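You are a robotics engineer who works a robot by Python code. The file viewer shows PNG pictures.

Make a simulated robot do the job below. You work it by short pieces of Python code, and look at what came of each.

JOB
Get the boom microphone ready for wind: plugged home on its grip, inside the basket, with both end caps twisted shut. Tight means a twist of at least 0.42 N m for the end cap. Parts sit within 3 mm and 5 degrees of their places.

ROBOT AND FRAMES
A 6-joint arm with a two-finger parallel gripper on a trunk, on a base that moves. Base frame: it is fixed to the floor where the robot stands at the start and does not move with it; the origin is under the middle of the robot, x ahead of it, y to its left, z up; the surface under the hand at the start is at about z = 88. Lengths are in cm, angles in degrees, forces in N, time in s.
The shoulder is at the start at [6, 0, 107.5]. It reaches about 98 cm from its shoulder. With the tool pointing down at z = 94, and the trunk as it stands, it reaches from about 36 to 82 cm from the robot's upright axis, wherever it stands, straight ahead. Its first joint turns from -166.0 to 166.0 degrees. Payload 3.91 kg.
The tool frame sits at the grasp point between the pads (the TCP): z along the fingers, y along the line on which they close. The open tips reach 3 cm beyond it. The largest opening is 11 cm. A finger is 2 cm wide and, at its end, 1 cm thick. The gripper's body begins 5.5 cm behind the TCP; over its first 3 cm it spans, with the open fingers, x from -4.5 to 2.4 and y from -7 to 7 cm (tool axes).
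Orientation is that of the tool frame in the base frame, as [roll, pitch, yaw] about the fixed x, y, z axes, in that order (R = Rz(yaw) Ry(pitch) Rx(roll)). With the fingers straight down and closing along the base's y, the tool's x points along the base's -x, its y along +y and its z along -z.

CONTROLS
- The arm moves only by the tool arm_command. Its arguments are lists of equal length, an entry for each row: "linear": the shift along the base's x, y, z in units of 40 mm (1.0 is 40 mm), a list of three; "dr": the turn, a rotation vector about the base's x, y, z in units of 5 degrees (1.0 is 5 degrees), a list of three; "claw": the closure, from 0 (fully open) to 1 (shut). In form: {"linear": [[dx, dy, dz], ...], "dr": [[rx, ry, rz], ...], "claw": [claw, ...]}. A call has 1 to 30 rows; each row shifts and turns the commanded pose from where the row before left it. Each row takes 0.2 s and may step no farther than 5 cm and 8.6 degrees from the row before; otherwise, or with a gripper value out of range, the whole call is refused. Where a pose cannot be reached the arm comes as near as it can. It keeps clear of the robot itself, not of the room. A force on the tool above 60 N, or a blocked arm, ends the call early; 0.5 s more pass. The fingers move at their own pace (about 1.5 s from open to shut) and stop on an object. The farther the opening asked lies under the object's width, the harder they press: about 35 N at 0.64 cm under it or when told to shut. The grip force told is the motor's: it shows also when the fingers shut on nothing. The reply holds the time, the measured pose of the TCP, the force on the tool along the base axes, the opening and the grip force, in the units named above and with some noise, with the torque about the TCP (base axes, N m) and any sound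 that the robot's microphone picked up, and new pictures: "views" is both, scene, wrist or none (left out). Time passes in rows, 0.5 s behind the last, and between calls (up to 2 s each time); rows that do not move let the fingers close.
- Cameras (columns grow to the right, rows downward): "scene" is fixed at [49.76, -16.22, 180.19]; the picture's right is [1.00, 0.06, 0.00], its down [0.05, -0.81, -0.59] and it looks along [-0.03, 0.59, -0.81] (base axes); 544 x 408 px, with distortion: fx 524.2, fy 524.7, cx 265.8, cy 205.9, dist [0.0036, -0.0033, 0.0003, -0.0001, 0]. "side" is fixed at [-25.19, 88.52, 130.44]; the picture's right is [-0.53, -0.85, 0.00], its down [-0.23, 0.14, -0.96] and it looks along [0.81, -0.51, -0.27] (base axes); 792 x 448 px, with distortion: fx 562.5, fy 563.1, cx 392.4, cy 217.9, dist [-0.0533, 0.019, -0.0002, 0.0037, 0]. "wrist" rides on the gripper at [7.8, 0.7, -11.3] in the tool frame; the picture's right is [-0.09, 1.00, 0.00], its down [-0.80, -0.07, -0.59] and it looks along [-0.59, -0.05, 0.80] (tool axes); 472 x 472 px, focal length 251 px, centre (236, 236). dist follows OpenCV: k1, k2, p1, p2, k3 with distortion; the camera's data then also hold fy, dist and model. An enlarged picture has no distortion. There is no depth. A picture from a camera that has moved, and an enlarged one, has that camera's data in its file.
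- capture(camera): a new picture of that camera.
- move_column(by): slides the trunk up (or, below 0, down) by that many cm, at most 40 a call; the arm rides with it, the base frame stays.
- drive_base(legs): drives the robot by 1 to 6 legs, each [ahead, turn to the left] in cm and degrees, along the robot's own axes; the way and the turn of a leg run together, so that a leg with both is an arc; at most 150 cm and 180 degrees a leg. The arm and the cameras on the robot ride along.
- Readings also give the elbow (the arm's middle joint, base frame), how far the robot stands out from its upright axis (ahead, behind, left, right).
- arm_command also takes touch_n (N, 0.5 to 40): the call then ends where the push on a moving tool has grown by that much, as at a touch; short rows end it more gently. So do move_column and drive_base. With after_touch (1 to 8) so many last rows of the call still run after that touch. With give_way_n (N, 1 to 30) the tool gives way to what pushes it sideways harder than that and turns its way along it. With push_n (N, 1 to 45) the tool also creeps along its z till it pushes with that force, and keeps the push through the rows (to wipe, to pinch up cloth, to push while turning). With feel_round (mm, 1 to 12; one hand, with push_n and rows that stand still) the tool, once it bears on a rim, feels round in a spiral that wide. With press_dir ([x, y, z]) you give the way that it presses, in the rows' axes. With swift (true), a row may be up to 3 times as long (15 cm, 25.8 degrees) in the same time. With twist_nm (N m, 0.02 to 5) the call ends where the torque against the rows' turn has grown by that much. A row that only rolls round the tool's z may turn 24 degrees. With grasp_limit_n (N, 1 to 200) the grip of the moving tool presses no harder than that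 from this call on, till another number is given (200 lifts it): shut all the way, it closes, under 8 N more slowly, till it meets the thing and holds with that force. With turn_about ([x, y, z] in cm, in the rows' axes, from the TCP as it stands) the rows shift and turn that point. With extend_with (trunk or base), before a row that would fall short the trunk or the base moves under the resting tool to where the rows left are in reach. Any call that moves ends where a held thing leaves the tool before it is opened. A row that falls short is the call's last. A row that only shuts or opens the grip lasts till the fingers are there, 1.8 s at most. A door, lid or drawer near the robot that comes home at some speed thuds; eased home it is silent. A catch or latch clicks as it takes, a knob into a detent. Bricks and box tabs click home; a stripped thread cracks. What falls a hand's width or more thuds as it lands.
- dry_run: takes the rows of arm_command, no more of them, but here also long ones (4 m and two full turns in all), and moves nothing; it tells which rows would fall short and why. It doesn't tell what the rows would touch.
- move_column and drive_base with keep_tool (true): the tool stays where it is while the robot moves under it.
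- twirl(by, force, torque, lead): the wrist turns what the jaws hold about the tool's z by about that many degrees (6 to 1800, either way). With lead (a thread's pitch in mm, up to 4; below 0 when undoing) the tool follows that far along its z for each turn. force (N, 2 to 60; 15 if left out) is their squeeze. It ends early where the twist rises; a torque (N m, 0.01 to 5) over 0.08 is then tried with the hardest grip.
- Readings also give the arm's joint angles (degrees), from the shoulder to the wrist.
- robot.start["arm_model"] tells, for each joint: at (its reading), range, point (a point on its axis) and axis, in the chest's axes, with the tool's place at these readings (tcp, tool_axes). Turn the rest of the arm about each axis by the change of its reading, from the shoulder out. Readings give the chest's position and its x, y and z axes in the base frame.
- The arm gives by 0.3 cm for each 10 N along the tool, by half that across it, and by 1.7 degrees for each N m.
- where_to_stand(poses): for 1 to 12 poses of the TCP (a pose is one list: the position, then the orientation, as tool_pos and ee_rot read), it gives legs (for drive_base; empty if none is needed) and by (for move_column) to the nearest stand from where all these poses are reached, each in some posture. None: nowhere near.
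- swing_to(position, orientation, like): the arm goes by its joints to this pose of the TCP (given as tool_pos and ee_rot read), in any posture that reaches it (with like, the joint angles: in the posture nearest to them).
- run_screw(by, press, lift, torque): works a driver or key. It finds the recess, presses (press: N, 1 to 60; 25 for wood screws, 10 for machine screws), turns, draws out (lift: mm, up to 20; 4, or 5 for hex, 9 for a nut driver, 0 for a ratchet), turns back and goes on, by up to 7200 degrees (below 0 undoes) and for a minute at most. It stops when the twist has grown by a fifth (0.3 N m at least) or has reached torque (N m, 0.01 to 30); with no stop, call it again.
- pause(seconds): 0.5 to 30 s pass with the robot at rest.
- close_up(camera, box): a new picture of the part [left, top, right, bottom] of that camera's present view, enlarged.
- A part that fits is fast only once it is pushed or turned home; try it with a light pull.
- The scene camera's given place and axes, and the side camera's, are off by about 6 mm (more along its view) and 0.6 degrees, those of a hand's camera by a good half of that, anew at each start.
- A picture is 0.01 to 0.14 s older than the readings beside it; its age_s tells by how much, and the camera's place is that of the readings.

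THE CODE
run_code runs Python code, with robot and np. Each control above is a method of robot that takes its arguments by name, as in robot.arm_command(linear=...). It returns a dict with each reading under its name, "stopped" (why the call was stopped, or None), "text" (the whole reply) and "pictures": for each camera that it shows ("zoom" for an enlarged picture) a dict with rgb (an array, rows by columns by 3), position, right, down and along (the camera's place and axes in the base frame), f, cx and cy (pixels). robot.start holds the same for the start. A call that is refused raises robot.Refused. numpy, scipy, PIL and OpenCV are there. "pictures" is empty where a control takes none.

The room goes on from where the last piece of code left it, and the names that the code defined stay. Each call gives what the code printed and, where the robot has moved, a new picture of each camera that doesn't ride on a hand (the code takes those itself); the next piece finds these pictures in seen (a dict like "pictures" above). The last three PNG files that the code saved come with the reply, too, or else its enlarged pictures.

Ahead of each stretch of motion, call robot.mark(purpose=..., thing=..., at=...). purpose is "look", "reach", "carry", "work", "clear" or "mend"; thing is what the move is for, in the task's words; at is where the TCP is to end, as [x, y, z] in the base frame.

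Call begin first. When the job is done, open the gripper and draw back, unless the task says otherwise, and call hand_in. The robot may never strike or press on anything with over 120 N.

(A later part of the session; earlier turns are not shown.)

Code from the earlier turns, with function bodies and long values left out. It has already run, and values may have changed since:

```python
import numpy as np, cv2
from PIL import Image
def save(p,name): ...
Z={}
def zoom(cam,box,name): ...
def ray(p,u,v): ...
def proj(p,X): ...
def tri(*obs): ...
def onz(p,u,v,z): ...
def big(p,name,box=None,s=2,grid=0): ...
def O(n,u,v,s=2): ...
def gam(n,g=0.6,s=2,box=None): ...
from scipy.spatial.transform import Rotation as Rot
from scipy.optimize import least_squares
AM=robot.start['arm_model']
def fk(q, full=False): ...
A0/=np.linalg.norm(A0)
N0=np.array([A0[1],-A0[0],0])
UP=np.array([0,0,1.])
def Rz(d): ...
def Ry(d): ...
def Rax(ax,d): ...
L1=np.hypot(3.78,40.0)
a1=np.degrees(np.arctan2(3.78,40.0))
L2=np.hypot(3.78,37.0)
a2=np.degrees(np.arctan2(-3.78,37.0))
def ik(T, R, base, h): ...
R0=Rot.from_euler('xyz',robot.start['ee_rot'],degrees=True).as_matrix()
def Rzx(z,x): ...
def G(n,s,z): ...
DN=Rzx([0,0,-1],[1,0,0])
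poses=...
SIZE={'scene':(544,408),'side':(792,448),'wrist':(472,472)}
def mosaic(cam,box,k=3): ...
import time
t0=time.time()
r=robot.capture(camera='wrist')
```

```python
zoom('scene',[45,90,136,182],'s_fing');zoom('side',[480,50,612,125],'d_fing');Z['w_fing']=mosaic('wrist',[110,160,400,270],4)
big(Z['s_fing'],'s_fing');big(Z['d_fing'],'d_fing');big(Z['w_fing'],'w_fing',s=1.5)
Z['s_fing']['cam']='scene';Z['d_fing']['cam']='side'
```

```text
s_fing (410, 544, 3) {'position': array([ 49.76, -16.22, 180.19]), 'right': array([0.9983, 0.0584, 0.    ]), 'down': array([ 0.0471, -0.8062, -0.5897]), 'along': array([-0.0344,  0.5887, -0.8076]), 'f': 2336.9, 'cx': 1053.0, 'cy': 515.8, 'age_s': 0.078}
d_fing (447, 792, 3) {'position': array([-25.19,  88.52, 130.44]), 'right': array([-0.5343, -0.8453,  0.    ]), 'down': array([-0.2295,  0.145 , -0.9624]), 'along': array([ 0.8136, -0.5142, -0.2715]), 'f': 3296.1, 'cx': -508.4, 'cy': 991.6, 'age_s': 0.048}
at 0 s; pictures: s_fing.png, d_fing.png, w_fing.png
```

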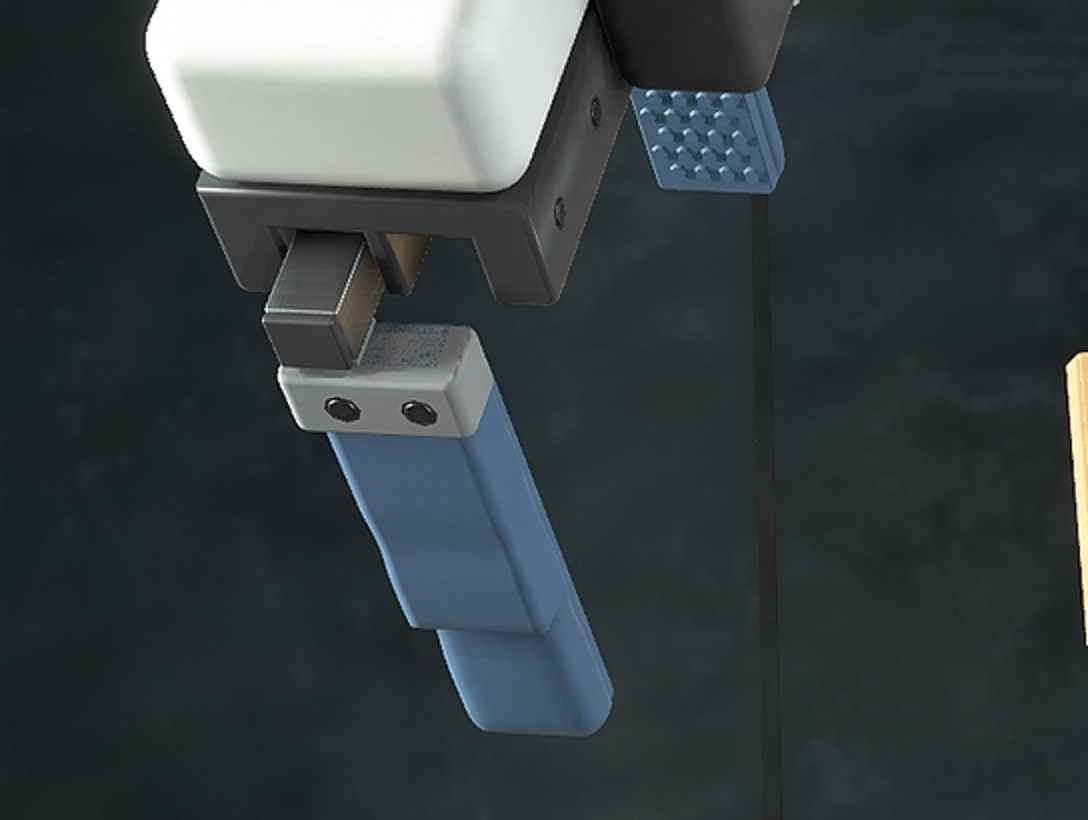

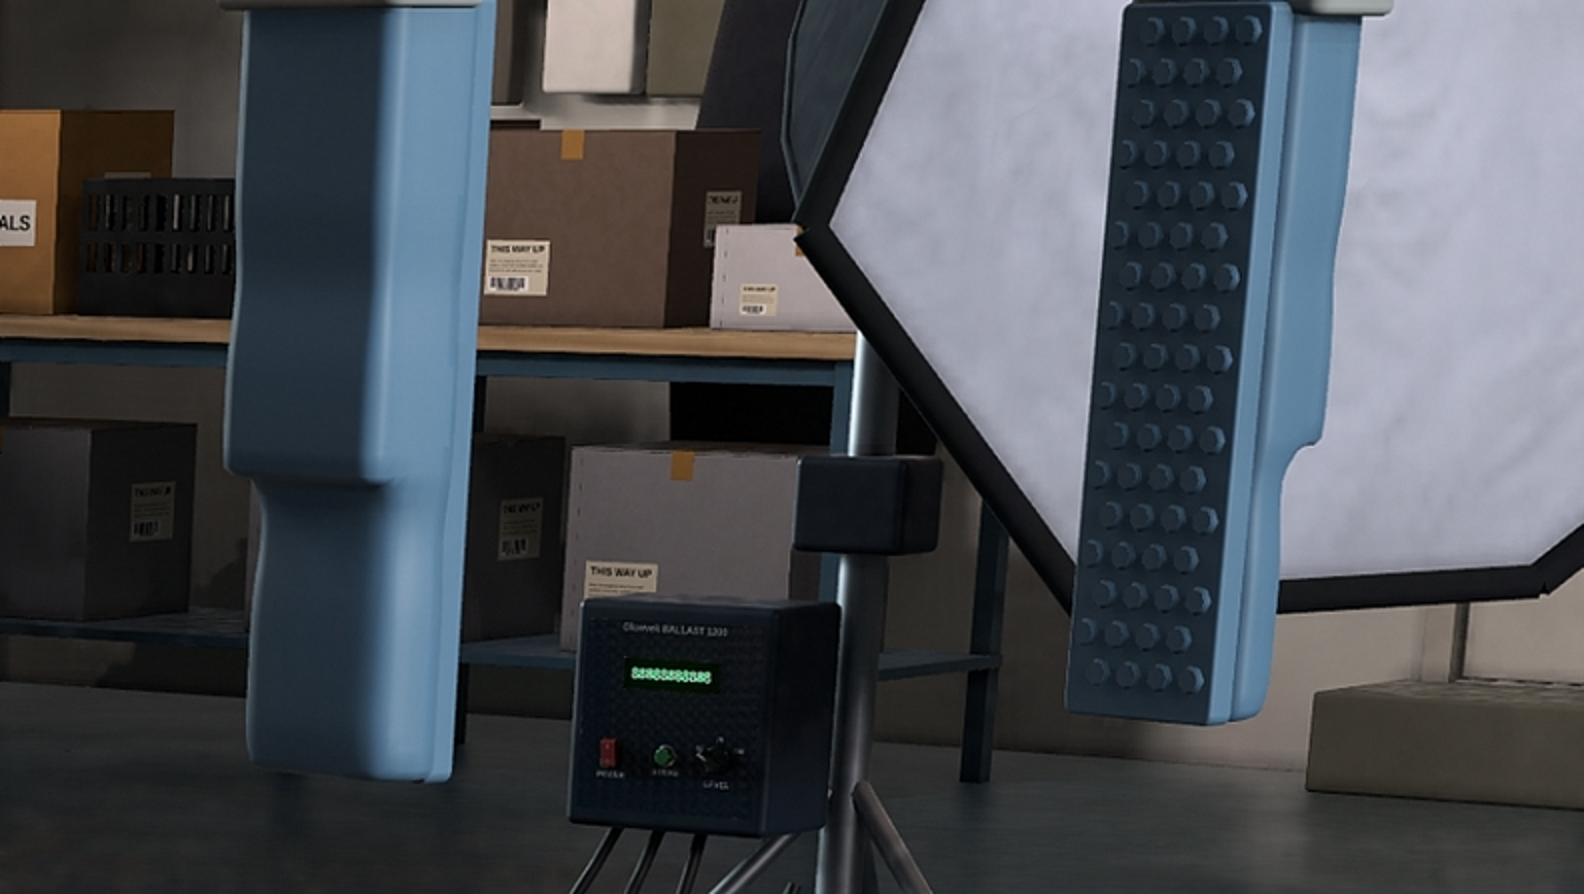

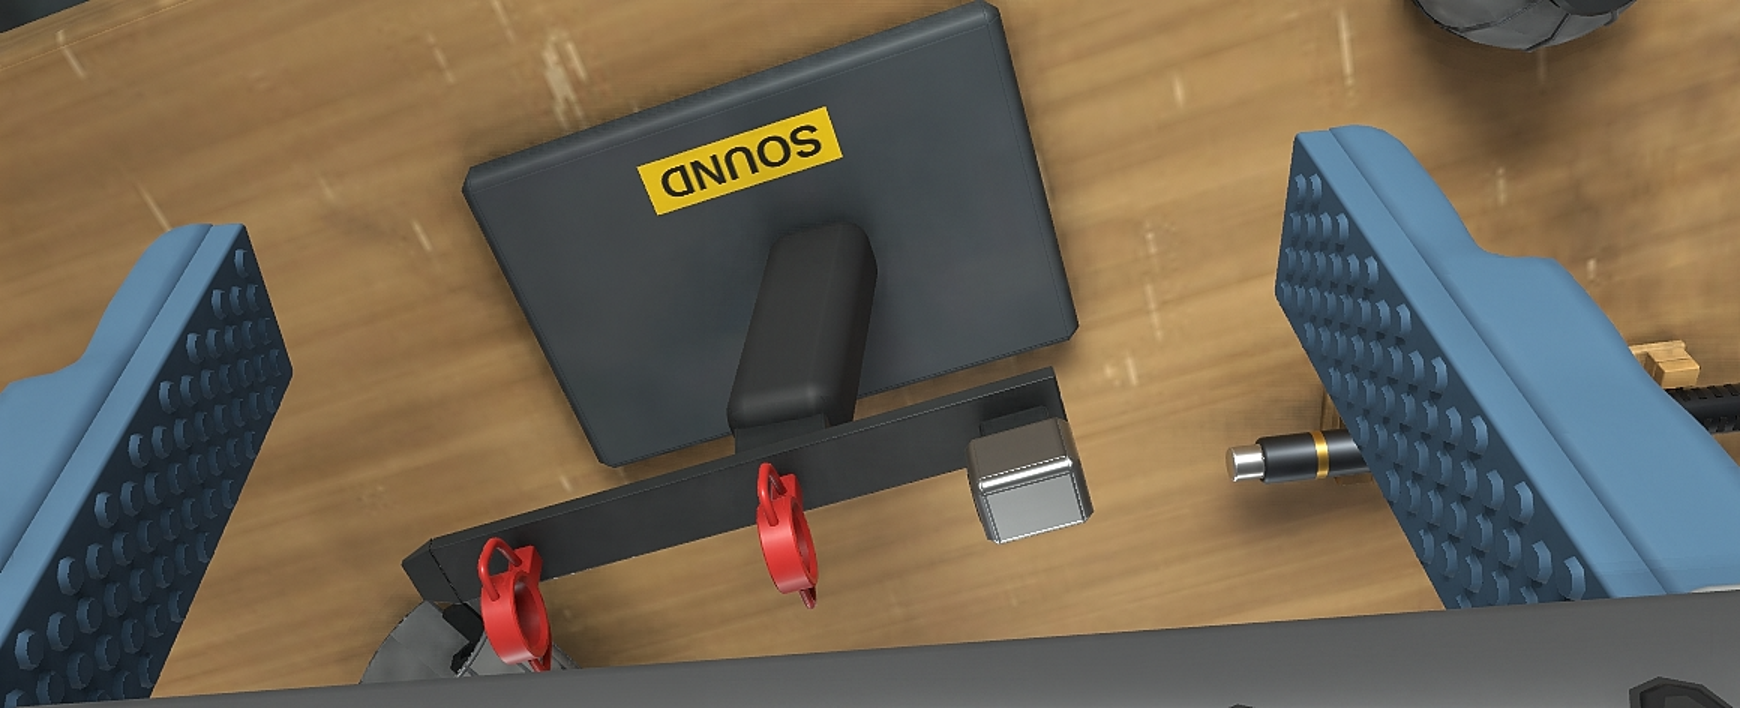

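```python
for n,p in Z.items():
    if 'cam' not in p:
        p['cam']='scene' if abs(p['position'][2]-180.19)<.01 else 'side' if abs(p['position'][2]-130.44)<.01 else 'wrist'
    if p['cam']=='wrist': p.setdefault('shot','start')
CAL={'scene':np.zeros(6),'side':np.zeros(6),'wrist':np.zeros(6),'zt':88.0,'shot':{}}
def cor(p,cal=None):
    cal=cal or CAL
    R=np.stack([p['right'],p['down'],p['along']],1);u,_,vt=np.linalg.svd(R);R=u@vt;c=cal[p['cam']]
    pos=np.array(p['position'])+R@c[:3];R=R@Rot.from_rotvec(np.radians(c[3:])).as_matrix()
    if p['cam']=='wrist' and p.get('shot') in cal['shot']:
        c=cal['shot'][p['shot']];pos=pos+c[:3];R=Rot.from_rotvec(np.radians(c[3:])).as_matrix()@R
    q=dict(p);q.update(position=pos,right=R[:,0],down=R[:,1],along=R[:,2]);return q
def C(n): return cor(Z[n])
def OC(n,u,v,s=2): return (C(n),(u+0.5)/s-0.5,(v+0.5)/s-0.5)
def o_(n,u,v,s=2): return (n,(u+0.5)/s-0.5,(v+0.5)/s-0.5)
def pose(r): return np.array(r['tool_pos']),Rot.from_euler('xyz',r['ee_rot'],degrees=True).as_matrix()
T0,R0=pose(robot.start)
KNOWN=[] # (world point, obs, shot)
for t,obs in [((1,-5.5,3),[o_('w_fing',244,224,1.5),o_('d_fing',1210,725)]),((-1,-5.5,3),[o_('w_fing',292,376,1.5),o_('d_fing',1064,712)]),
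  ((1,5.5,3),[o_('w_fing',1296,134,1.5),o_('d_fing',451,781),o_('s_fing',660,189)]),((-1,5.5,3),[o_('w_fing',1276,298,1.5),o_('s_fing',770,193)])]:
    KNOWN.append((T0+R0@np.array(t),obs,'start'))
FREE={
'nose_base-x':[o_('d_rail',1330,393),o_('s_rail2',504,633),o_('w_fing',431,541,1.5)],
'nose_tip-x':[o_('d_rail',1355,385),o_('s_rail2',548,714),o_('w_fing',402,565,1.5)],
'rail_back-x':[o_('d_rail',427,716),o_('s_rail1',367,271),o_('w_fing',1053,375,1.5)],
'sock-x+y':[o_('d_rail',418,403),o_('s_rail1',372,118),o_('w_fing',1071,470,1.5)],
'sock-x-y':[o_('d_rail',553,362),o_('s_rail1',396,240),o_('w_fing',985,493,1.5)],
'sock+x-y':[o_('d_rail',448,337),o_('s_rail1',517,226),o_('w_fing',997,541,1.5)],
'sock+x+y':[o_('d_rail',320,375),o_('s_rail1',490,101),o_('w_fing',1083,520,1.5)],
'post1':[o_('d_rail',816,544),o_('s_rail1',503,729)],
'post2':[o_('d_rail',1187,413),o_('s_rail2',535,466)],
'labelS-x':[o_('D0',1143,974,1),o_('s_rail2',132,250),o_('w_fing',825,107,1.5)],
'labelS+x':[o_('D0',1119,962,1),o_('s_rail2',250,233),o_('w_fing',843,156,1.5)],
'labelD-x':[o_('D0',1223,934,1),o_('s_rail2',185,624),o_('w_fing',637,168,1.5)],
'labelD+x':[o_('D0',1196,924,1),o_('s_rail2',308,604),o_('w_fing',657,215,1.5)],
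}
TABLE=[]
def BA(verbose=True):
    shots=sorted({Z[o[0]]['shot'] for obs in list(FREE.values())+TABLE+[k[1] for k in KNOWN] for o in obs if Z[o[0]]['cam']=='wrist'}|{k[2] for k in KNOWN})
    groups=[('f',o) for o in FREE.values()]+[('t',o) for o in TABLE]
    allobs=[(gi,o) for gi,(k,obs) in enumerate(groups) for o in obs]+[(len(groups)+ki,o) for ki,k in enumerate(KNOWN) for o in k[1]]
    gi=np.array([a for a,_ in allobs]);names=sorted({o[0] for _,o in allobs});vi=np.array([names.index(o[0]) for _,o in allobs])
    dc=np.array([[(o[1]-Z[o[0]]['cx'])/Z[o[0]]['f'],(o[2]-Z[o[0]]['cy'])/Z[o[0]]['f'],1] for _,o in allobs]);dc/=np.linalg.norm(dc,axis=1)[:,None]
    ist=np.array([k=='t' for k,_ in groups]);ng=len(groups)
    sig=np.where(gi>=ng,0.05,0.035)
    def unpack(x):
        return {'scene':x[0:6],'side':x[6:12],'wrist':x[12:18],'zt':x[18],'shot':{s:x[19+6*i:25+6*i] for i,s in enumerate(shots)}}
    def res(x,out=False):
        cal=unpack(x);cs=[cor(Z[n],cal) for n in names]
        o=np.array([c['position'] for c in cs])[vi];Rm=np.array([np.stack([c['right'],c['down'],c['along']],1) for c in cs])[vi]
        d=np.einsum('nij,nj->ni',Rm,dc);M=np.eye(3)-d[:,:,None]*d[:,None,:]
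        A=np.zeros((ng+len(KNOWN),3,3));b=np.zeros((ng+len(KNOWN),3));np.add.at(A,gi,M);np.add.at(b,gi,np.einsum('nij,nj->ni',M,o))
        A[:ng][ist,2,2]+=1e4;b[:ng][ist,2]+=1e4*cal['zt']
        X=np.zeros((ng+len(KNOWN),3));X[:ng]=np.linalg.solve(A[:ng],b[:ng,:,None])[...,0]
        for i,k in enumerate(KNOWN): X[ng+i]=k[0]+cal['shot'][k[2]][:3]
        e=np.einsum('nij,nj->ni',M,X[gi]-o)
        if out: return X,e
        r=e/sig[:,None];nr=np.linalg.norm(r,axis=1,keepdims=True);r=r/np.sqrt(1+(nr/2.5)**2)**0.9
        pr=[x[0:6]/[.4,.4,.7,.4,.4,.4],x[6:12]/[.4,.4,.7,.4,.4,.4],x[12:18]/[.25,.25,.3,.25,.25,.25],[(x[18]-88)/.5]]+[cal['shot'][s]/[.03,.03,.03,.06,.06,.06] for s in shots]
        return np.concatenate([r.ravel()]+pr)
    x0=np.concatenate([CAL['scene'],CAL['side'],CAL['wrist'],[CAL['zt']]]+[CAL['shot'].get(s,np.zeros(6)) for s in shots])
    s=least_squares(res,x0,x_scale=0.1);CAL.update(unpack(s.x));X,e=res(s.x,True);en=np.linalg.norm(e,axis=1)
    if verbose:
        for k in('scene','side','wrist','zt'): print(k,np.round(CAL[k],3))
        for k,v in CAL['shot'].items(): print('shot',k,v.round(3))
        for i,k in enumerate(FREE): print(k,X[i].round(2),'nsz',np.round([X[i]@N0,X[i]@A0,X[i][2]],2),en[gi==i].round(2))
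        print('known',en[gi>=ng].round(2))
        m=(gi<ng)&np.r_[ist,np.zeros(len(KNOWN),bool)][gi]
        for j,n in enumerate(names):
            if (m&(vi==j)).any(): print('table',n,(m&(vi==j)).sum(),np.median(en[m&(vi==j)]).round(3))
    return {k:X[i] for i,k in enumerate(FREE)}
P=BA()
```

```text
scene [ 0.394 -0.259  0.991  0.026  0.329 -0.117]
side [ 0.178 -0.126  0.64  -0.179 -0.099 -0.033]
wrist [-0.023 -0.037 -0.265 -0.087 -0.093  0.257]
zt 88.0
shot start [-0.003 -0.001  0.     0.004 -0.005 -0.015]
nose_base-x [ 44.36  23.74 102.97] nsz [ 48.76  12.4  102.97] [0.12 0.06 0.15]
nose_tip-x [ 45.11  22.62 102.86] nsz [ 49.22  11.14 102.86] [0.01 0.02 0.02]
rail_back-x [ 39.8   42.59 103.04] nsz [ 48.86  31.79 103.04] [0.03 0.02 0.04]
sock-x+y [ 40.16  42.48 106.94] nsz [ 49.18  31.6  106.94] [0.06 0.04 0.03]
sock-x-y [ 40.69  40.18 106.98] nsz [ 49.14  29.24 106.98] [0.02 0.02 0.02]
sock+x-y [ 42.42  40.53 106.95] nsz [ 50.9   29.17 106.95] [0.01 0.04 0.02]
sock+x+y [ 41.84  42.84 106.96] nsz [ 50.9   31.55 106.96] [0.02 0.02 0.02]
post1 [ 42.64  34.37 103.11] nsz [ 49.64  23.13 103.11] [0. 0.]
post2 [ 44.64  26.2  103.11] nsz [ 49.62  14.72 103.11] [0.01 0.01]
labelS-x [36.87 36.89 90.1 ] nsz [44.64 26.97 90.1 ] [0.14 0.07 0.08]
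labelS+x [38.68 37.29 90.15] nsz [46.5  26.92 90.15] [0.03 0.03 0.04]
labelD-x [38.45 30.13 90.11] nsz [44.56 20.02 90.11] [0.02 0.01 0.03]
labelD+x [40.32 30.57 90.11] nsz [46.47 20.   90.11] [0.07 0.03 0.04]
known [0.04 0.01 0.04 0.03 0.04 0.02 0.06 0.06 0.06]
at 0 s; pictures: none, as the robot has not moved
```

```python
def ortho(n,x0=15,x1=110,y0=-20,y1=90,res=0.06,z=None):
    c=C(n);z=CAL['zt'] if z is None else z
    xs=np.arange(x0,x1,res);ys=np.arange(y0,y1,res);X,Y=np.meshgrid(xs,ys)
    D=np.stack([X,Y,np.full_like(X,z)],-1)-c['position']
    w=D@c['along'];u=c['f']*(D@c['right'])/w+c['cx'];v=c['f']*(D@c['down'])/w+c['cy'];u[w<1]=-9
    im=cv2.remap(c['rgb'],u.astype(np.float32),v.astype(np.float32),cv2.INTER_CUBIC)
    return im,xs,ys
def woodmask(im):
    h=cv2.cvtColor(im,cv2.COLOR_RGB2HSV);return ((h[...,0]>10)&(h[...,0]<26)&(h[...,1]>45)&(h[...,1]<190)&(h[...,2]>50)).astype(np.uint8)
def hp(im):
    g=np.log(im[...,2].astype(np.float32)+im[...,1]+10);return cv2.GaussianBlur(g,(0,0),2.0)-cv2.GaussianBlur(g,(0,0),9)
def match(na,nb,sr=14,hw=26,thr=0.72):
    a,xs,ys=ortho(na);b,_,_=ortho(nb);res=xs[1]-xs[0]
    m=cv2.erode(woodmask(a)&woodmask(b),np.ones((2*hw+21,2*hw+21),np.uint8));ga,gb=hp(a),hp(b)
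    Xg,Yg=np.meshgrid(xs,ys);nn=Xg*N0[0]+Yg*N0[1];ss=Xg*A0[0]+Yg*A0[1];m&=((nn>36)&(nn<92)&(ss<63)).astype(np.uint8)
    m[:60]=0;m[-60:]=0;m[:,:60]=0;m[:,-60:]=0
    cs=cv2.goodFeaturesToTrack(ga,160,0.03,40,mask=m,blockSize=21);out=[]
    if cs is None: return out
    for x,y in cs[:,0].astype(int):
        t=ga[y-hw:y+hw+1,x-hw:x+hw+1];w=gb[y-hw-sr:y+hw+sr+1,x-hw-sr:x+hw+sr+1]
        r=cv2.matchTemplate(w,t,cv2.TM_CCOEFF_NORMED);_,mx,_,(i,j)=cv2.minMaxLoc(r)
        if mx<thr or min(i,j)<1 or max(i,j)>2*sr-1: continue
        H=np.array([[r[j,i+1]-2*mx+r[j,i-1],(r[j+1,i+1]+r[j-1,i-1]-r[j+1,i-1]-r[j-1,i+1])/4],[0,r[j+1,i]-2*mx+r[j-1,i]]]);H[1,0]=H[0,1]
        if np.linalg.eigvalsh(-H)[0]<0.006: continue
        d=-np.linalg.solve(H,[(r[j,i+1]-r[j,i-1])/2,(r[j+1,i]-r[j-1,i])/2])+[i-sr,j-sr]
        pa=proj(C(na),[xs[x],ys[y],CAL['zt']])[0];pb=proj(C(nb),[xs[x]+d[0]*res,ys[y]+d[1]*res,CAL['zt']])[0]
        out.append([(na,*pa),(nb,*pb)])
    print(na,nb,len(out));return out
TABLE=match('S0','D0')+match('S0','W0')+match('W0','D0')
P=BA()
```

```text
S0 D0 31
S0 W0 62
W0 D0 73
scene [ 0.275 -0.343  0.859 -0.003  0.441 -0.294]
side [ 0.073 -0.063  0.443 -0.139 -0.075  0.051]
wrist [-0.042 -0.039 -0.258 -0.126 -0.005  0.245]
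zt 88.418
shot start [-0.002 -0.002 -0.001  0.007 -0.008 -0.012]
nose_base-x [ 44.42  23.76 102.94] nsz [ 48.83  12.41 102.94] [0.11 0.08 0.14]
nose_tip-x [ 45.18  22.64 102.82] nsz [ 49.29  11.14 102.82] [0.03 0.01 0.04]
rail_back-x [ 39.85  42.64 103.01] nsz [ 48.92  31.83 103.01] [0.02 0.02 0.03]
sock-x+y [ 40.2   42.52 106.92] nsz [ 49.23  31.64 106.92] [0.06 0.04 0.03]
sock-x-y [ 40.73  40.22 106.97] nsz [ 49.19  29.27 106.97] [0.03 0.02 0.02]
sock+x-y [ 42.46  40.58 106.94] nsz [ 50.96  29.21 106.94] [0.02 0.04 0.02]
sock+x+y [ 41.89  42.89 106.95] nsz [ 50.95  31.58 106.95] [0.02 0.02 0.02]
post1 [ 42.7   34.4  103.08] nsz [ 49.7   23.15 103.08] [0.01 0.01]
post2 [ 44.71  26.21 103.08] nsz [ 49.69  14.72 103.08] [0.01 0.01]
labelS-x [36.95 36.94 90.01] nsz [44.73 26.99 90.01] [0.12 0.06 0.06]
labelS+x [38.77 37.33 90.08] nsz [46.59 26.94 90.08] [0.04 0.04 0.06]
labelD-x [38.54 30.16 90.02] nsz [44.65 20.03 90.02] [0.04 0.01 0.03]
labelD+x [40.41 30.6  90.03] nsz [46.57 20.01 90.03] [0.1  0.05 0.05]
known [0.05 0.01 0.03 0.04 0.05 0.02 0.05 0.06 0.09]
table D0 104 0.005
table S0 93 0.004
table W0 135 0.004
at 0 s; pictures: none, as the robot has not moved
```

```python
from scipy.ndimage import map_coordinates,gaussian_filter
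def unit(v): v=np.array(v,float);return v/np.linalg.norm(v)
def dirv(yaw,pit=0): y,p=np.radians([yaw,pit]);return np.array([np.cos(y)*np.cos(p),np.sin(y)*np.cos(p),np.sin(p)])
def circ(c,ax,r,a0=0,a1=360,n=40,up=UP):
    ax=unit(ax);up=np.array(up,float)
    if abs(ax@up)>.95: up=np.array([1.,0,0])
    e1=unit(up-ax*(up@ax));e2=np.cross(ax,e1);t=np.radians(np.linspace(a0,a1,n))
    return np.array(c)+r*(np.cos(t)[:,None]*e1+np.sin(t)[:,None]*e2)
def arc_to(c,ax,r,toward,half=80,n=24):
    ax=unit(ax);e1=np.array(toward,float);e1=unit(e1-ax*(e1@ax));e2=np.cross(ax,e1);t=np.radians(np.linspace(-half,half,n))
    return np.array(c)+r*(np.cos(t)[:,None]*e1+np.sin(t)[:,None]*e2)
def sil(cam,p0,p1,r,n=20):
    ax=unit(np.array(p1)-p0);v=cam['position']-p0;v=v-ax*(v@ax);D=np.linalg.norm(v);v/=D;w=np.cross(ax,v);c=r/D;s=np.sqrt(1-c*c)
    L=np.linspace(p0,p1,n);return [L+r*(c*v+s*w),L+r*(c*v-s*w)]
def seg(p0,p1,n=12): return np.linspace(p0,p1,n)
def draw(n,curves,name,s=2,box=None,g=1.0,col=(0,255,0)):
    c=C(n);im=(255*(c['rgb']/255.)**g).astype(np.uint8)
    if box=='auto':
        u=np.concatenate([proj(c,k) for k in curves]);H,W=im.shape[:2];box=(max(0,int(u[:,0].min())-25),max(0,int(u[:,1].min())-25),min(W,int(u[:,0].max())+25),min(H,int(u[:,1].max())+25))
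    if box is None: box=(0,0,im.shape[1],im.shape[0])
    im=np.ascontiguousarray(cv2.resize(im[box[1]:box[3],box[0]:box[2]],None,fx=s,fy=s,interpolation=cv2.INTER_CUBIC))
    for k in curves:
        u=(proj(c,k)-box[:2]+.5)*s-.5
        if len(u)==1: cv2.circle(im,tuple(np.round(u[0]).astype(int)),3,col,1)
        else: cv2.polylines(im,[np.round(u*16).astype(np.int32)],False,col,1,cv2.LINE_AA,4)
    Image.fromarray(im).save(name+'.png');return im
def efit(model,x0,views,ranges=(8,5,3,2),prior=None,g=0.6):
    """model(x,name,cam)->list of 3D curves; fits to image edges"""
    x=np.array(x0,float);cams={n:C(n) for n in views};ims={n:gaussian_filter(255*(cams[n]['rgb']/255.)**g,(0.8,0.8,0)) for n in views}
    for R_ in ranges:
        tg=[]
        for n in views:
            for k in model(x,n,cams[n]):
                u=proj(cams[n],k);t=np.gradient(u,axis=0);t/=np.linalg.norm(t,axis=1)[:,None]+1e-9;nr=np.stack([-t[:,1],t[:,0]],1)
                d=np.arange(-R_-.5,R_+.51,.25);q=u[:,None]+d[None,:,None]*nr[:,None]
                v=np.stack([map_coordinates(ims[n][...,c],[q[...,1],q[...,0]],order=1,mode='nearest') for c in range(3)],-1)
                gr=np.linalg.norm(v[:,4:]-v[:,:-4],axis=2);dd=d[2:-2];gr2=gr*np.exp(-(dd/(1.5*R_))**2);j=gr2.argmax(1);gm=gr[np.arange(len(j)),j]
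                H,W=ims[n].shape[:2];ok=(gm>4)&(j>0)&(j<len(dd)-1)&(u[:,0]>3)&(u[:,0]<W-4)&(u[:,1]>3)&(u[:,1]<H-4)
                tg.append((u+dd[j][:,None]*nr,nr,ok*1.0))
        def res(x):
            o=[];i=0
            for n in views:
                for k in model(x,n,cams[n]):
                    o.append(((proj(cams[n],k)-tg[i][0])*tg[i][1]).sum(1)*tg[i][2]);i+=1
            if prior is not None: o.append((x-x0)/np.array(prior))
            return np.concatenate(o)
        s=least_squares(res,x,loss='soft_l1',f_scale=0.5);x=s.x
    print('fit',x.round(3),'med res px',np.median(np.abs(s.fun[s.fun!=0])).round(2));return x
tip=tri(OC('s_mic2',506,764),OC('d_mic2',1448,182));hd=tri(OC('s_mic2',485,81),OC('d_mic2',65,566));print(tip,hd)
def micm(x,n,cam):
    h=x[:3];a=dirv(x[3],x[4]);r,Lb,Lp,rp=x[5:9];v=cam['position']-h
    cs=sil(cam,h+a*.5,h+a*1.2,r,5)+sil(cam,h+a*13,h+a*16,r)+sil(cam,h+a*19,h+a*(Lb-.3),r,8)+sil(cam,h+a*(Lb+.4),h+a*(Lp-.2),rp,6)
    if v@a<0: cs+=[arc_to(h,a,r-.15,-v,70),arc_to(h+a*Lp,a,rp-.07,v,50),arc_to(h+a*Lb,a,r-.05,v,60)]
    else: cs+=[arc_to(h+a*.1,a,r-.03,v,60),arc_to(h+a*Lp,a,rp-.08,-v,70)]
    return cs
d=tip[0]-hd[0];L=np.linalg.norm(d)
xm=efit(micm,[*hd[0],np.degrees(np.arctan2(d[1],d[0])),0,1.0,L-1.2,L,.75],['s_mic2','d_mic2'])
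for n in['s_mic2','d_mic2']: draw(n,micm(xm,n,C(n)),n)
```

```text
(array([53.08, 51.93, 90.71]), [0.03, 0.03]) (array([52.02, 73.73, 90.69]), [0.01, 0.01])
fit [ 5.1976e+01  7.3770e+01  9.0700e+01 -8.7031e+01 -6.5000e-02  9.1600e-01
  2.0738e+01  2.1899e+01  6.7800e-01] med res px 0.26
at 0 s; pictures: s_mic2.png, d_mic2.png
```

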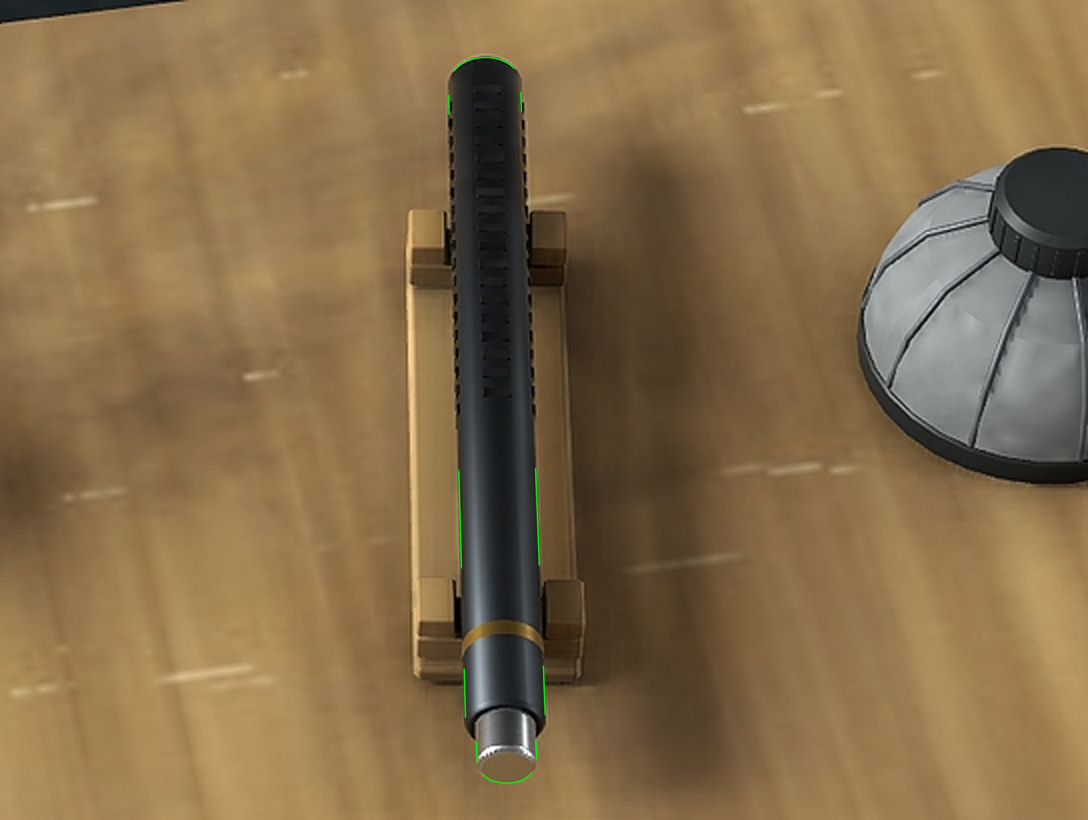

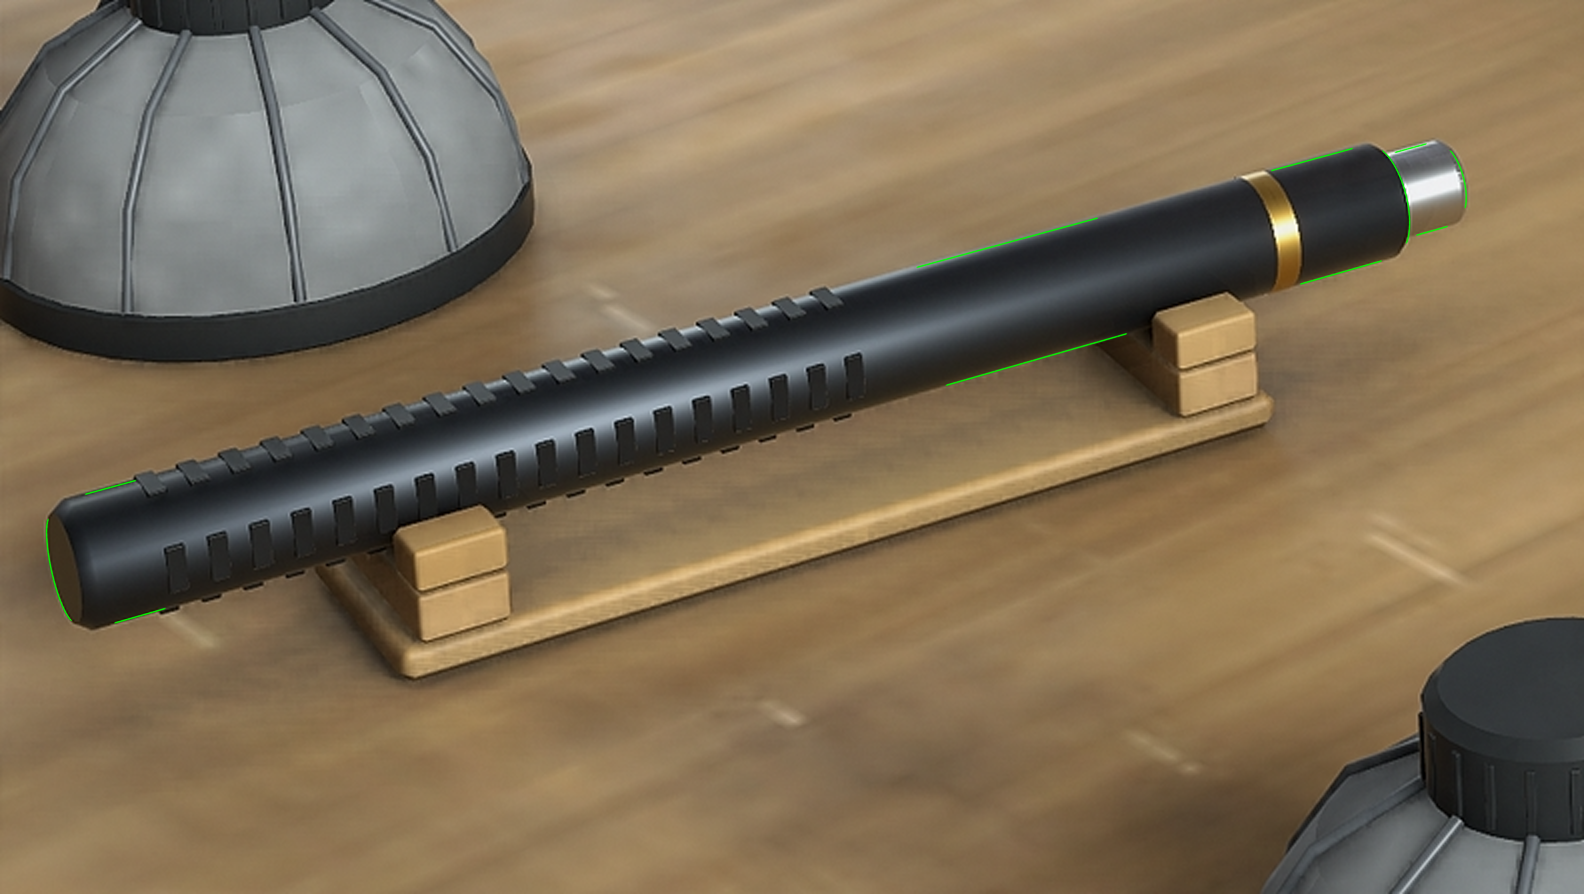

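```python
def gripm(x,n,cam):
    # x: n0(at s=20), yaw, zaxis, s2, s1, ssock, Ro, Ri, hw(ring half width), ztop rail, rail half width, rail thick, s_back, s_nose, rsock
    a=dirv(x[1]);nn=np.array([a[1],-a[0],0]);o=G(x[0],20,0)
    F=lambda dn,s,z:o+nn*dn+a*(s-20)+UP*z
    z=x[2];Ro,Ri,hw,zt,w,th,sb,sn,rs=x[6:15];cs=[]
    sg=1 if (cam['position']-F(0,20,z))@a>0 else -1
    for s,nm in((x[3],'s_rail2'),(x[4],'s_rail1')):
        if n.startswith('s_rail') and n!=nm: continue
        c=F(0,s,z);v=cam['position']-c
        cs+=[arc_to(c-sg*a*hw,a,Ro,UP,40),arc_to(c+sg*a*hw,a,Ro,-v if n=='d_rail' else UP,30)]
        cs+=[arc_to(c-sg*a*(hw-.3),a,Ri,-v,40),arc_to(c+sg*a*(hw-.3),a,Ri,v,40)][: (1 if n=='d_rail' else 0)]
    if n=='s_rail1': cs+=[circ(F(0,x[5],z),a,rs),seg(F(w,24.5,zt),F(w,29,zt)),seg(F(-w,25,zt),F(-w,30,zt))]
    if n=='s_rail2': cs+=[seg(F(w,sn+.2,zt),F(w,sn+2.5,zt)),seg(F(w,18,zt),F(w,21,zt)),seg(F(-w,sn+.2,zt),F(-w,sn+2.5,zt)),seg(F(-w+.2,sn,zt),F(w-.2,sn,zt))]
    if n=='d_rail': cs+=[seg(F(-w,sn+.3,zt-th),F(-w,19,zt-th)),seg(F(-w,26,zt-th),F(-w,31,zt-th)),seg(F(w,16,zt),F(w,19,zt)),seg(F(w,23.5,zt),F(w,27,zt)),seg(F(-w+.2,sb,zt-th),F(w-.2,sb,zt-th)),seg(F(w,sb,zt-th+.1),F(w,sb,zt-.1),5)]
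    return cs
V=['d_rail','s_rail1','s_rail2']
xg=efit(gripm,[50.08,103.9,105.8,15.1,23.5,29.05,1.35,.97,.5,103.05,1.2,.55,31.85,12.35,.8],V,ranges=(6,4,3,2),prior=[1]*15)
for n in V: draw(n,gripm(xg,n,C(n)),n,g=.7)
```

```text
fit [ 50.063 103.823 105.795  15.061  23.458  28.868   1.288   0.877   0.495
 103.      1.17    0.548  31.836  12.304   0.715] med res px 0.23
at 0 s; pictures: d_rail.png, s_rail1.png, s_rail2.png
```

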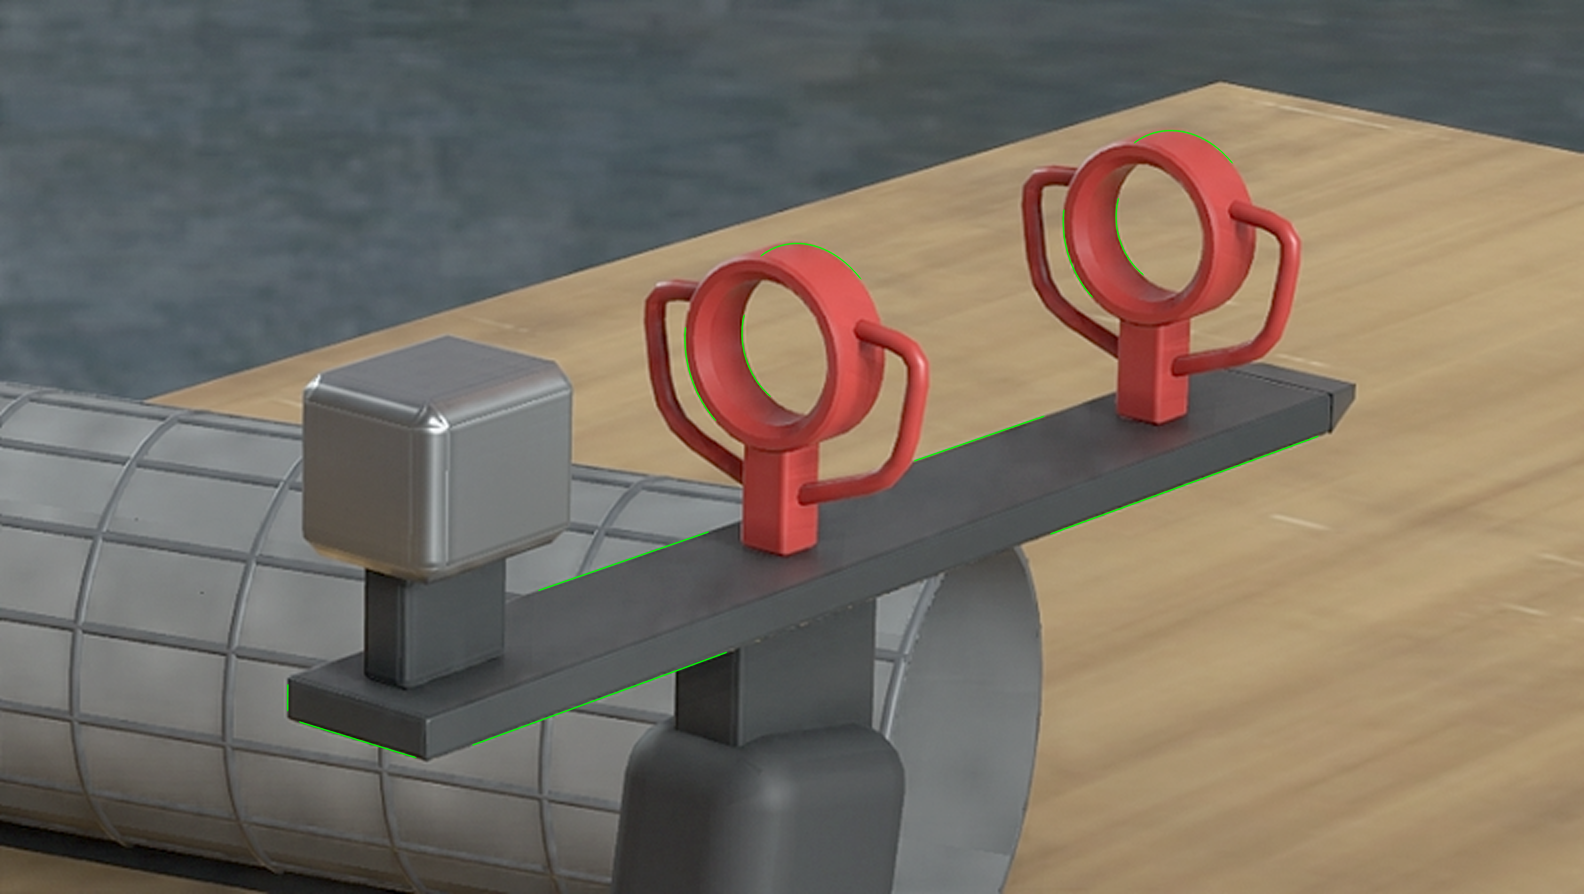

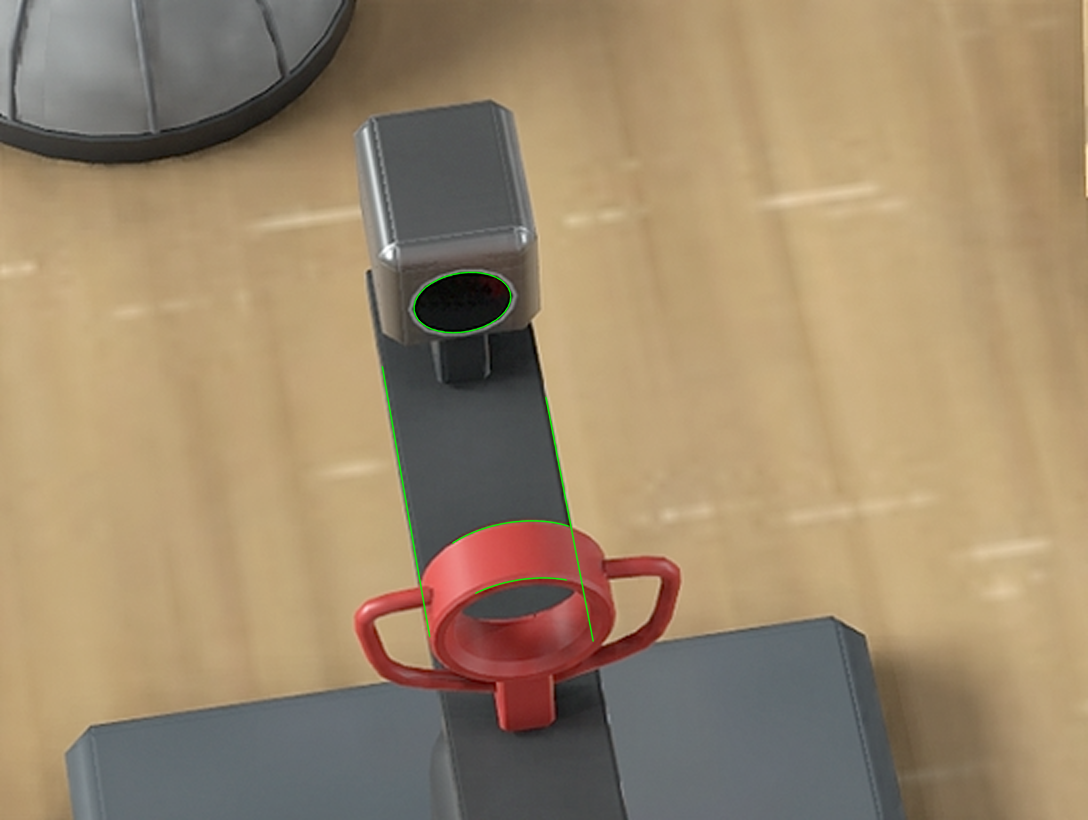

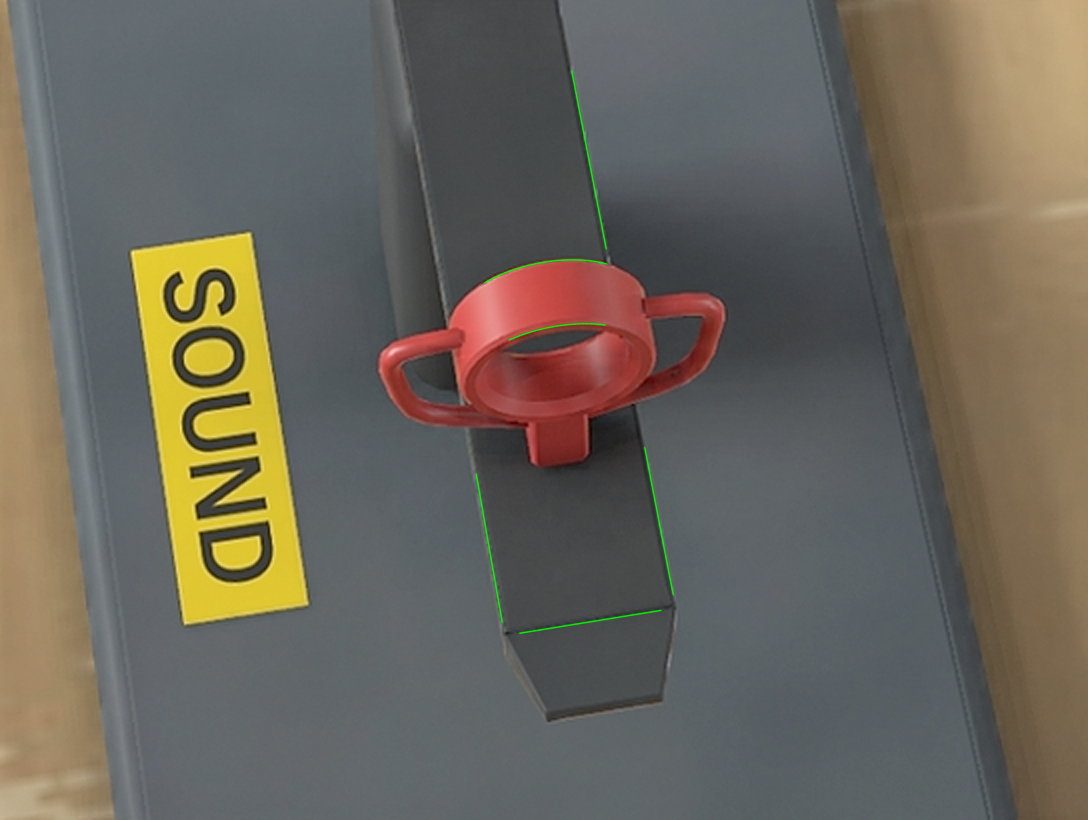

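```python
am=dirv(xm[3]);hm=xm[:3]
for nm,o in [('block',(OC('d_mic2',418,553),OC('s_mic2',410,211))),('block2',(OC('d_mic2',506,533),OC('s_mic2',410,264)))]:
    X,e=tri(*o);print(nm,X,e,(X-hm)@am)
X=onz(*OC('d_mic2',408,655),88.8);print('board',X,(X-hm)@am)
print(tri(OC('d_mic',547,249,1),OC('s_sock',171,58,1)),tri(OC('d_mic',194,49,1),OC('s_mic',427,86,1)))
def capm(x,n,cam):
    c=np.array([x[0],x[1],0]);Rr,z0,z1,rk,zk0,zk1=x[2:8];v=cam['position']-c;v[2]=0
    return [arc_to(c+UP*z0,UP,Rr,v,70),arc_to(c+UP*z1,UP,Rr-.12,v,70),arc_to(c+UP*zk0,UP,rk,v,70),arc_to(c+UP*zk1,UP,rk-.2,-v,50)]+sil(cam,c+UP*(zk0+.3),c+UP*(zk1-.35),rk,6)
xc1=efit(capm,[32.65,60.1,4.45,88.42,89.2,1.6,92.8,94.1],['d_cap1','s_sock','W0'],ranges=(10,6,4,2),prior=[1]*8)
xc2=efit(capm,[66.1,67.6,*xc1[2:]],['d_mic','s_mic'],ranges=(8,5,3,2),prior=[1,1,.05,.05,.05,.05,.05,.05])
draw('d_cap1',capm(xc1,'',C('d_cap1')),'a',g=.7);draw('s_sock',capm(xc1,'',C('s_sock')),'b',s=3,box='auto',g=.7);draw('s_mic',capm(xc2,'',C('s_mic')),'c',s=3,box='auto',g=.7)
```

```text
block [50.27 69.33 90.42] [0.0, 0.0] 4.34559821996099
block2 [50.41 67.93 90.18] [0.14, 0.14] 5.7509705269516775
board [50.45 69.55 88.8 ] 4.135217110595708
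(array([32.78, 60.07, 94.05]), [0.01, 0.01]) (array([65.98, 67.43, 94.04]), [0.02, 0.02])
fit [32.696 60.164  4.386 88.466 89.19   1.715 92.904 94.113] med res px 0.26
fit [65.963 67.485  4.379 88.448 89.173  1.705 92.905 94.141] med res px 0.23
at 0 s; pictures: a.png, b.png, c.png
```

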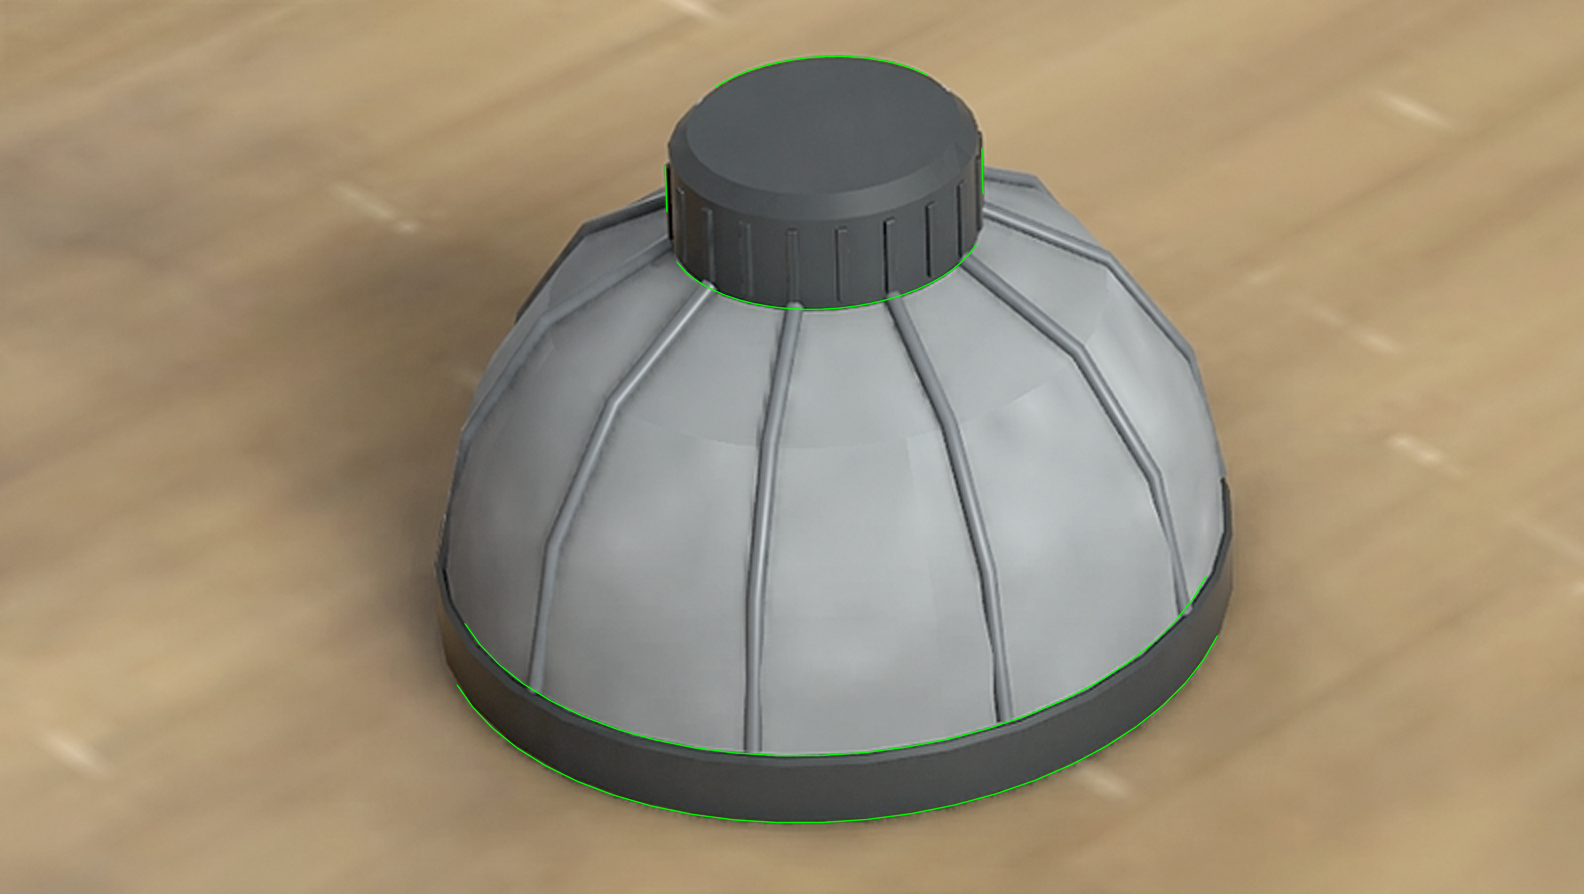

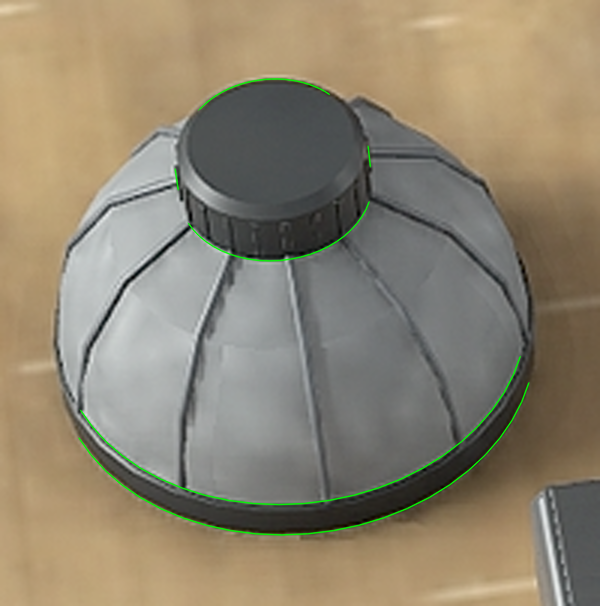

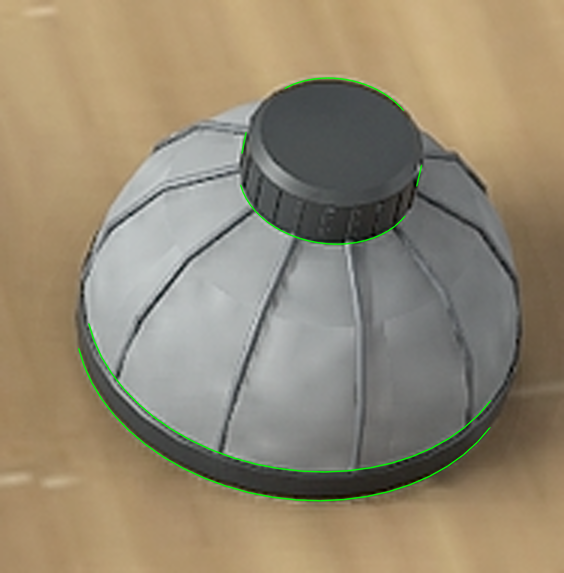

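```python
e0=onz(*OC('s_be1',402,378),92.7);e1=onz(*OC('s_be2',640,385),92.7);print(e0,e1,np.linalg.norm(e1-e0))
def baskm(x,n,cam):
    c=x[:3];a=dirv(x[3],x[4]);r,L=x[5:7];p0=c-a*L/2;p1=c+a*L/2;v=cam['position']-c
    if n=='s_be1': return sil(cam,p0+a*.5,p0+a*8,r)+[circ(p0,a,r+.05,-140,-60),circ(p0,a,r+.05,95,140)]
    if n=='s_be2': return sil(cam,p1-a*8,p1-a*.5,r)+[arc_to(p1,a,r+.05,v,70)]
    if n=='s_bask': return sil(cam,p0+a*.5,p1-a*.5,r)
    if n=='d_be2': s=sil(cam,p1-a*13,p1-a*.5,r);return [max(s,key=lambda k:k[0,2]),arc_to(p1,a,r+.05,v,70)]
    if n=='d_bask': return [circ(p0,a,r+.05,60,120)]
V=['s_be1','s_be2','s_bask','d_be2','d_bask']
d=e1-e0
xb=efit(baskm,[*(e0+e1)/2,np.degrees(np.arctan2(d[1],d[0])),0,4.0,np.linalg.norm(d)],V,ranges=(14,10,6,3,2),prior=[1]*7)
for n in ['s_be1','s_be2','d_be2']: draw(n,baskm(xb,n,C(n)),n,g=.7)
```

```text
[58.76 18.33 92.7 ] [81.96 31.7  92.7 ] 26.776797792118455
fit [70.226 25.15  92.278 30.7   -0.364  3.733 26.788] med res px 0.28
at 0 s; pictures: s_be1.png, s_be2.png, d_be2.png
```

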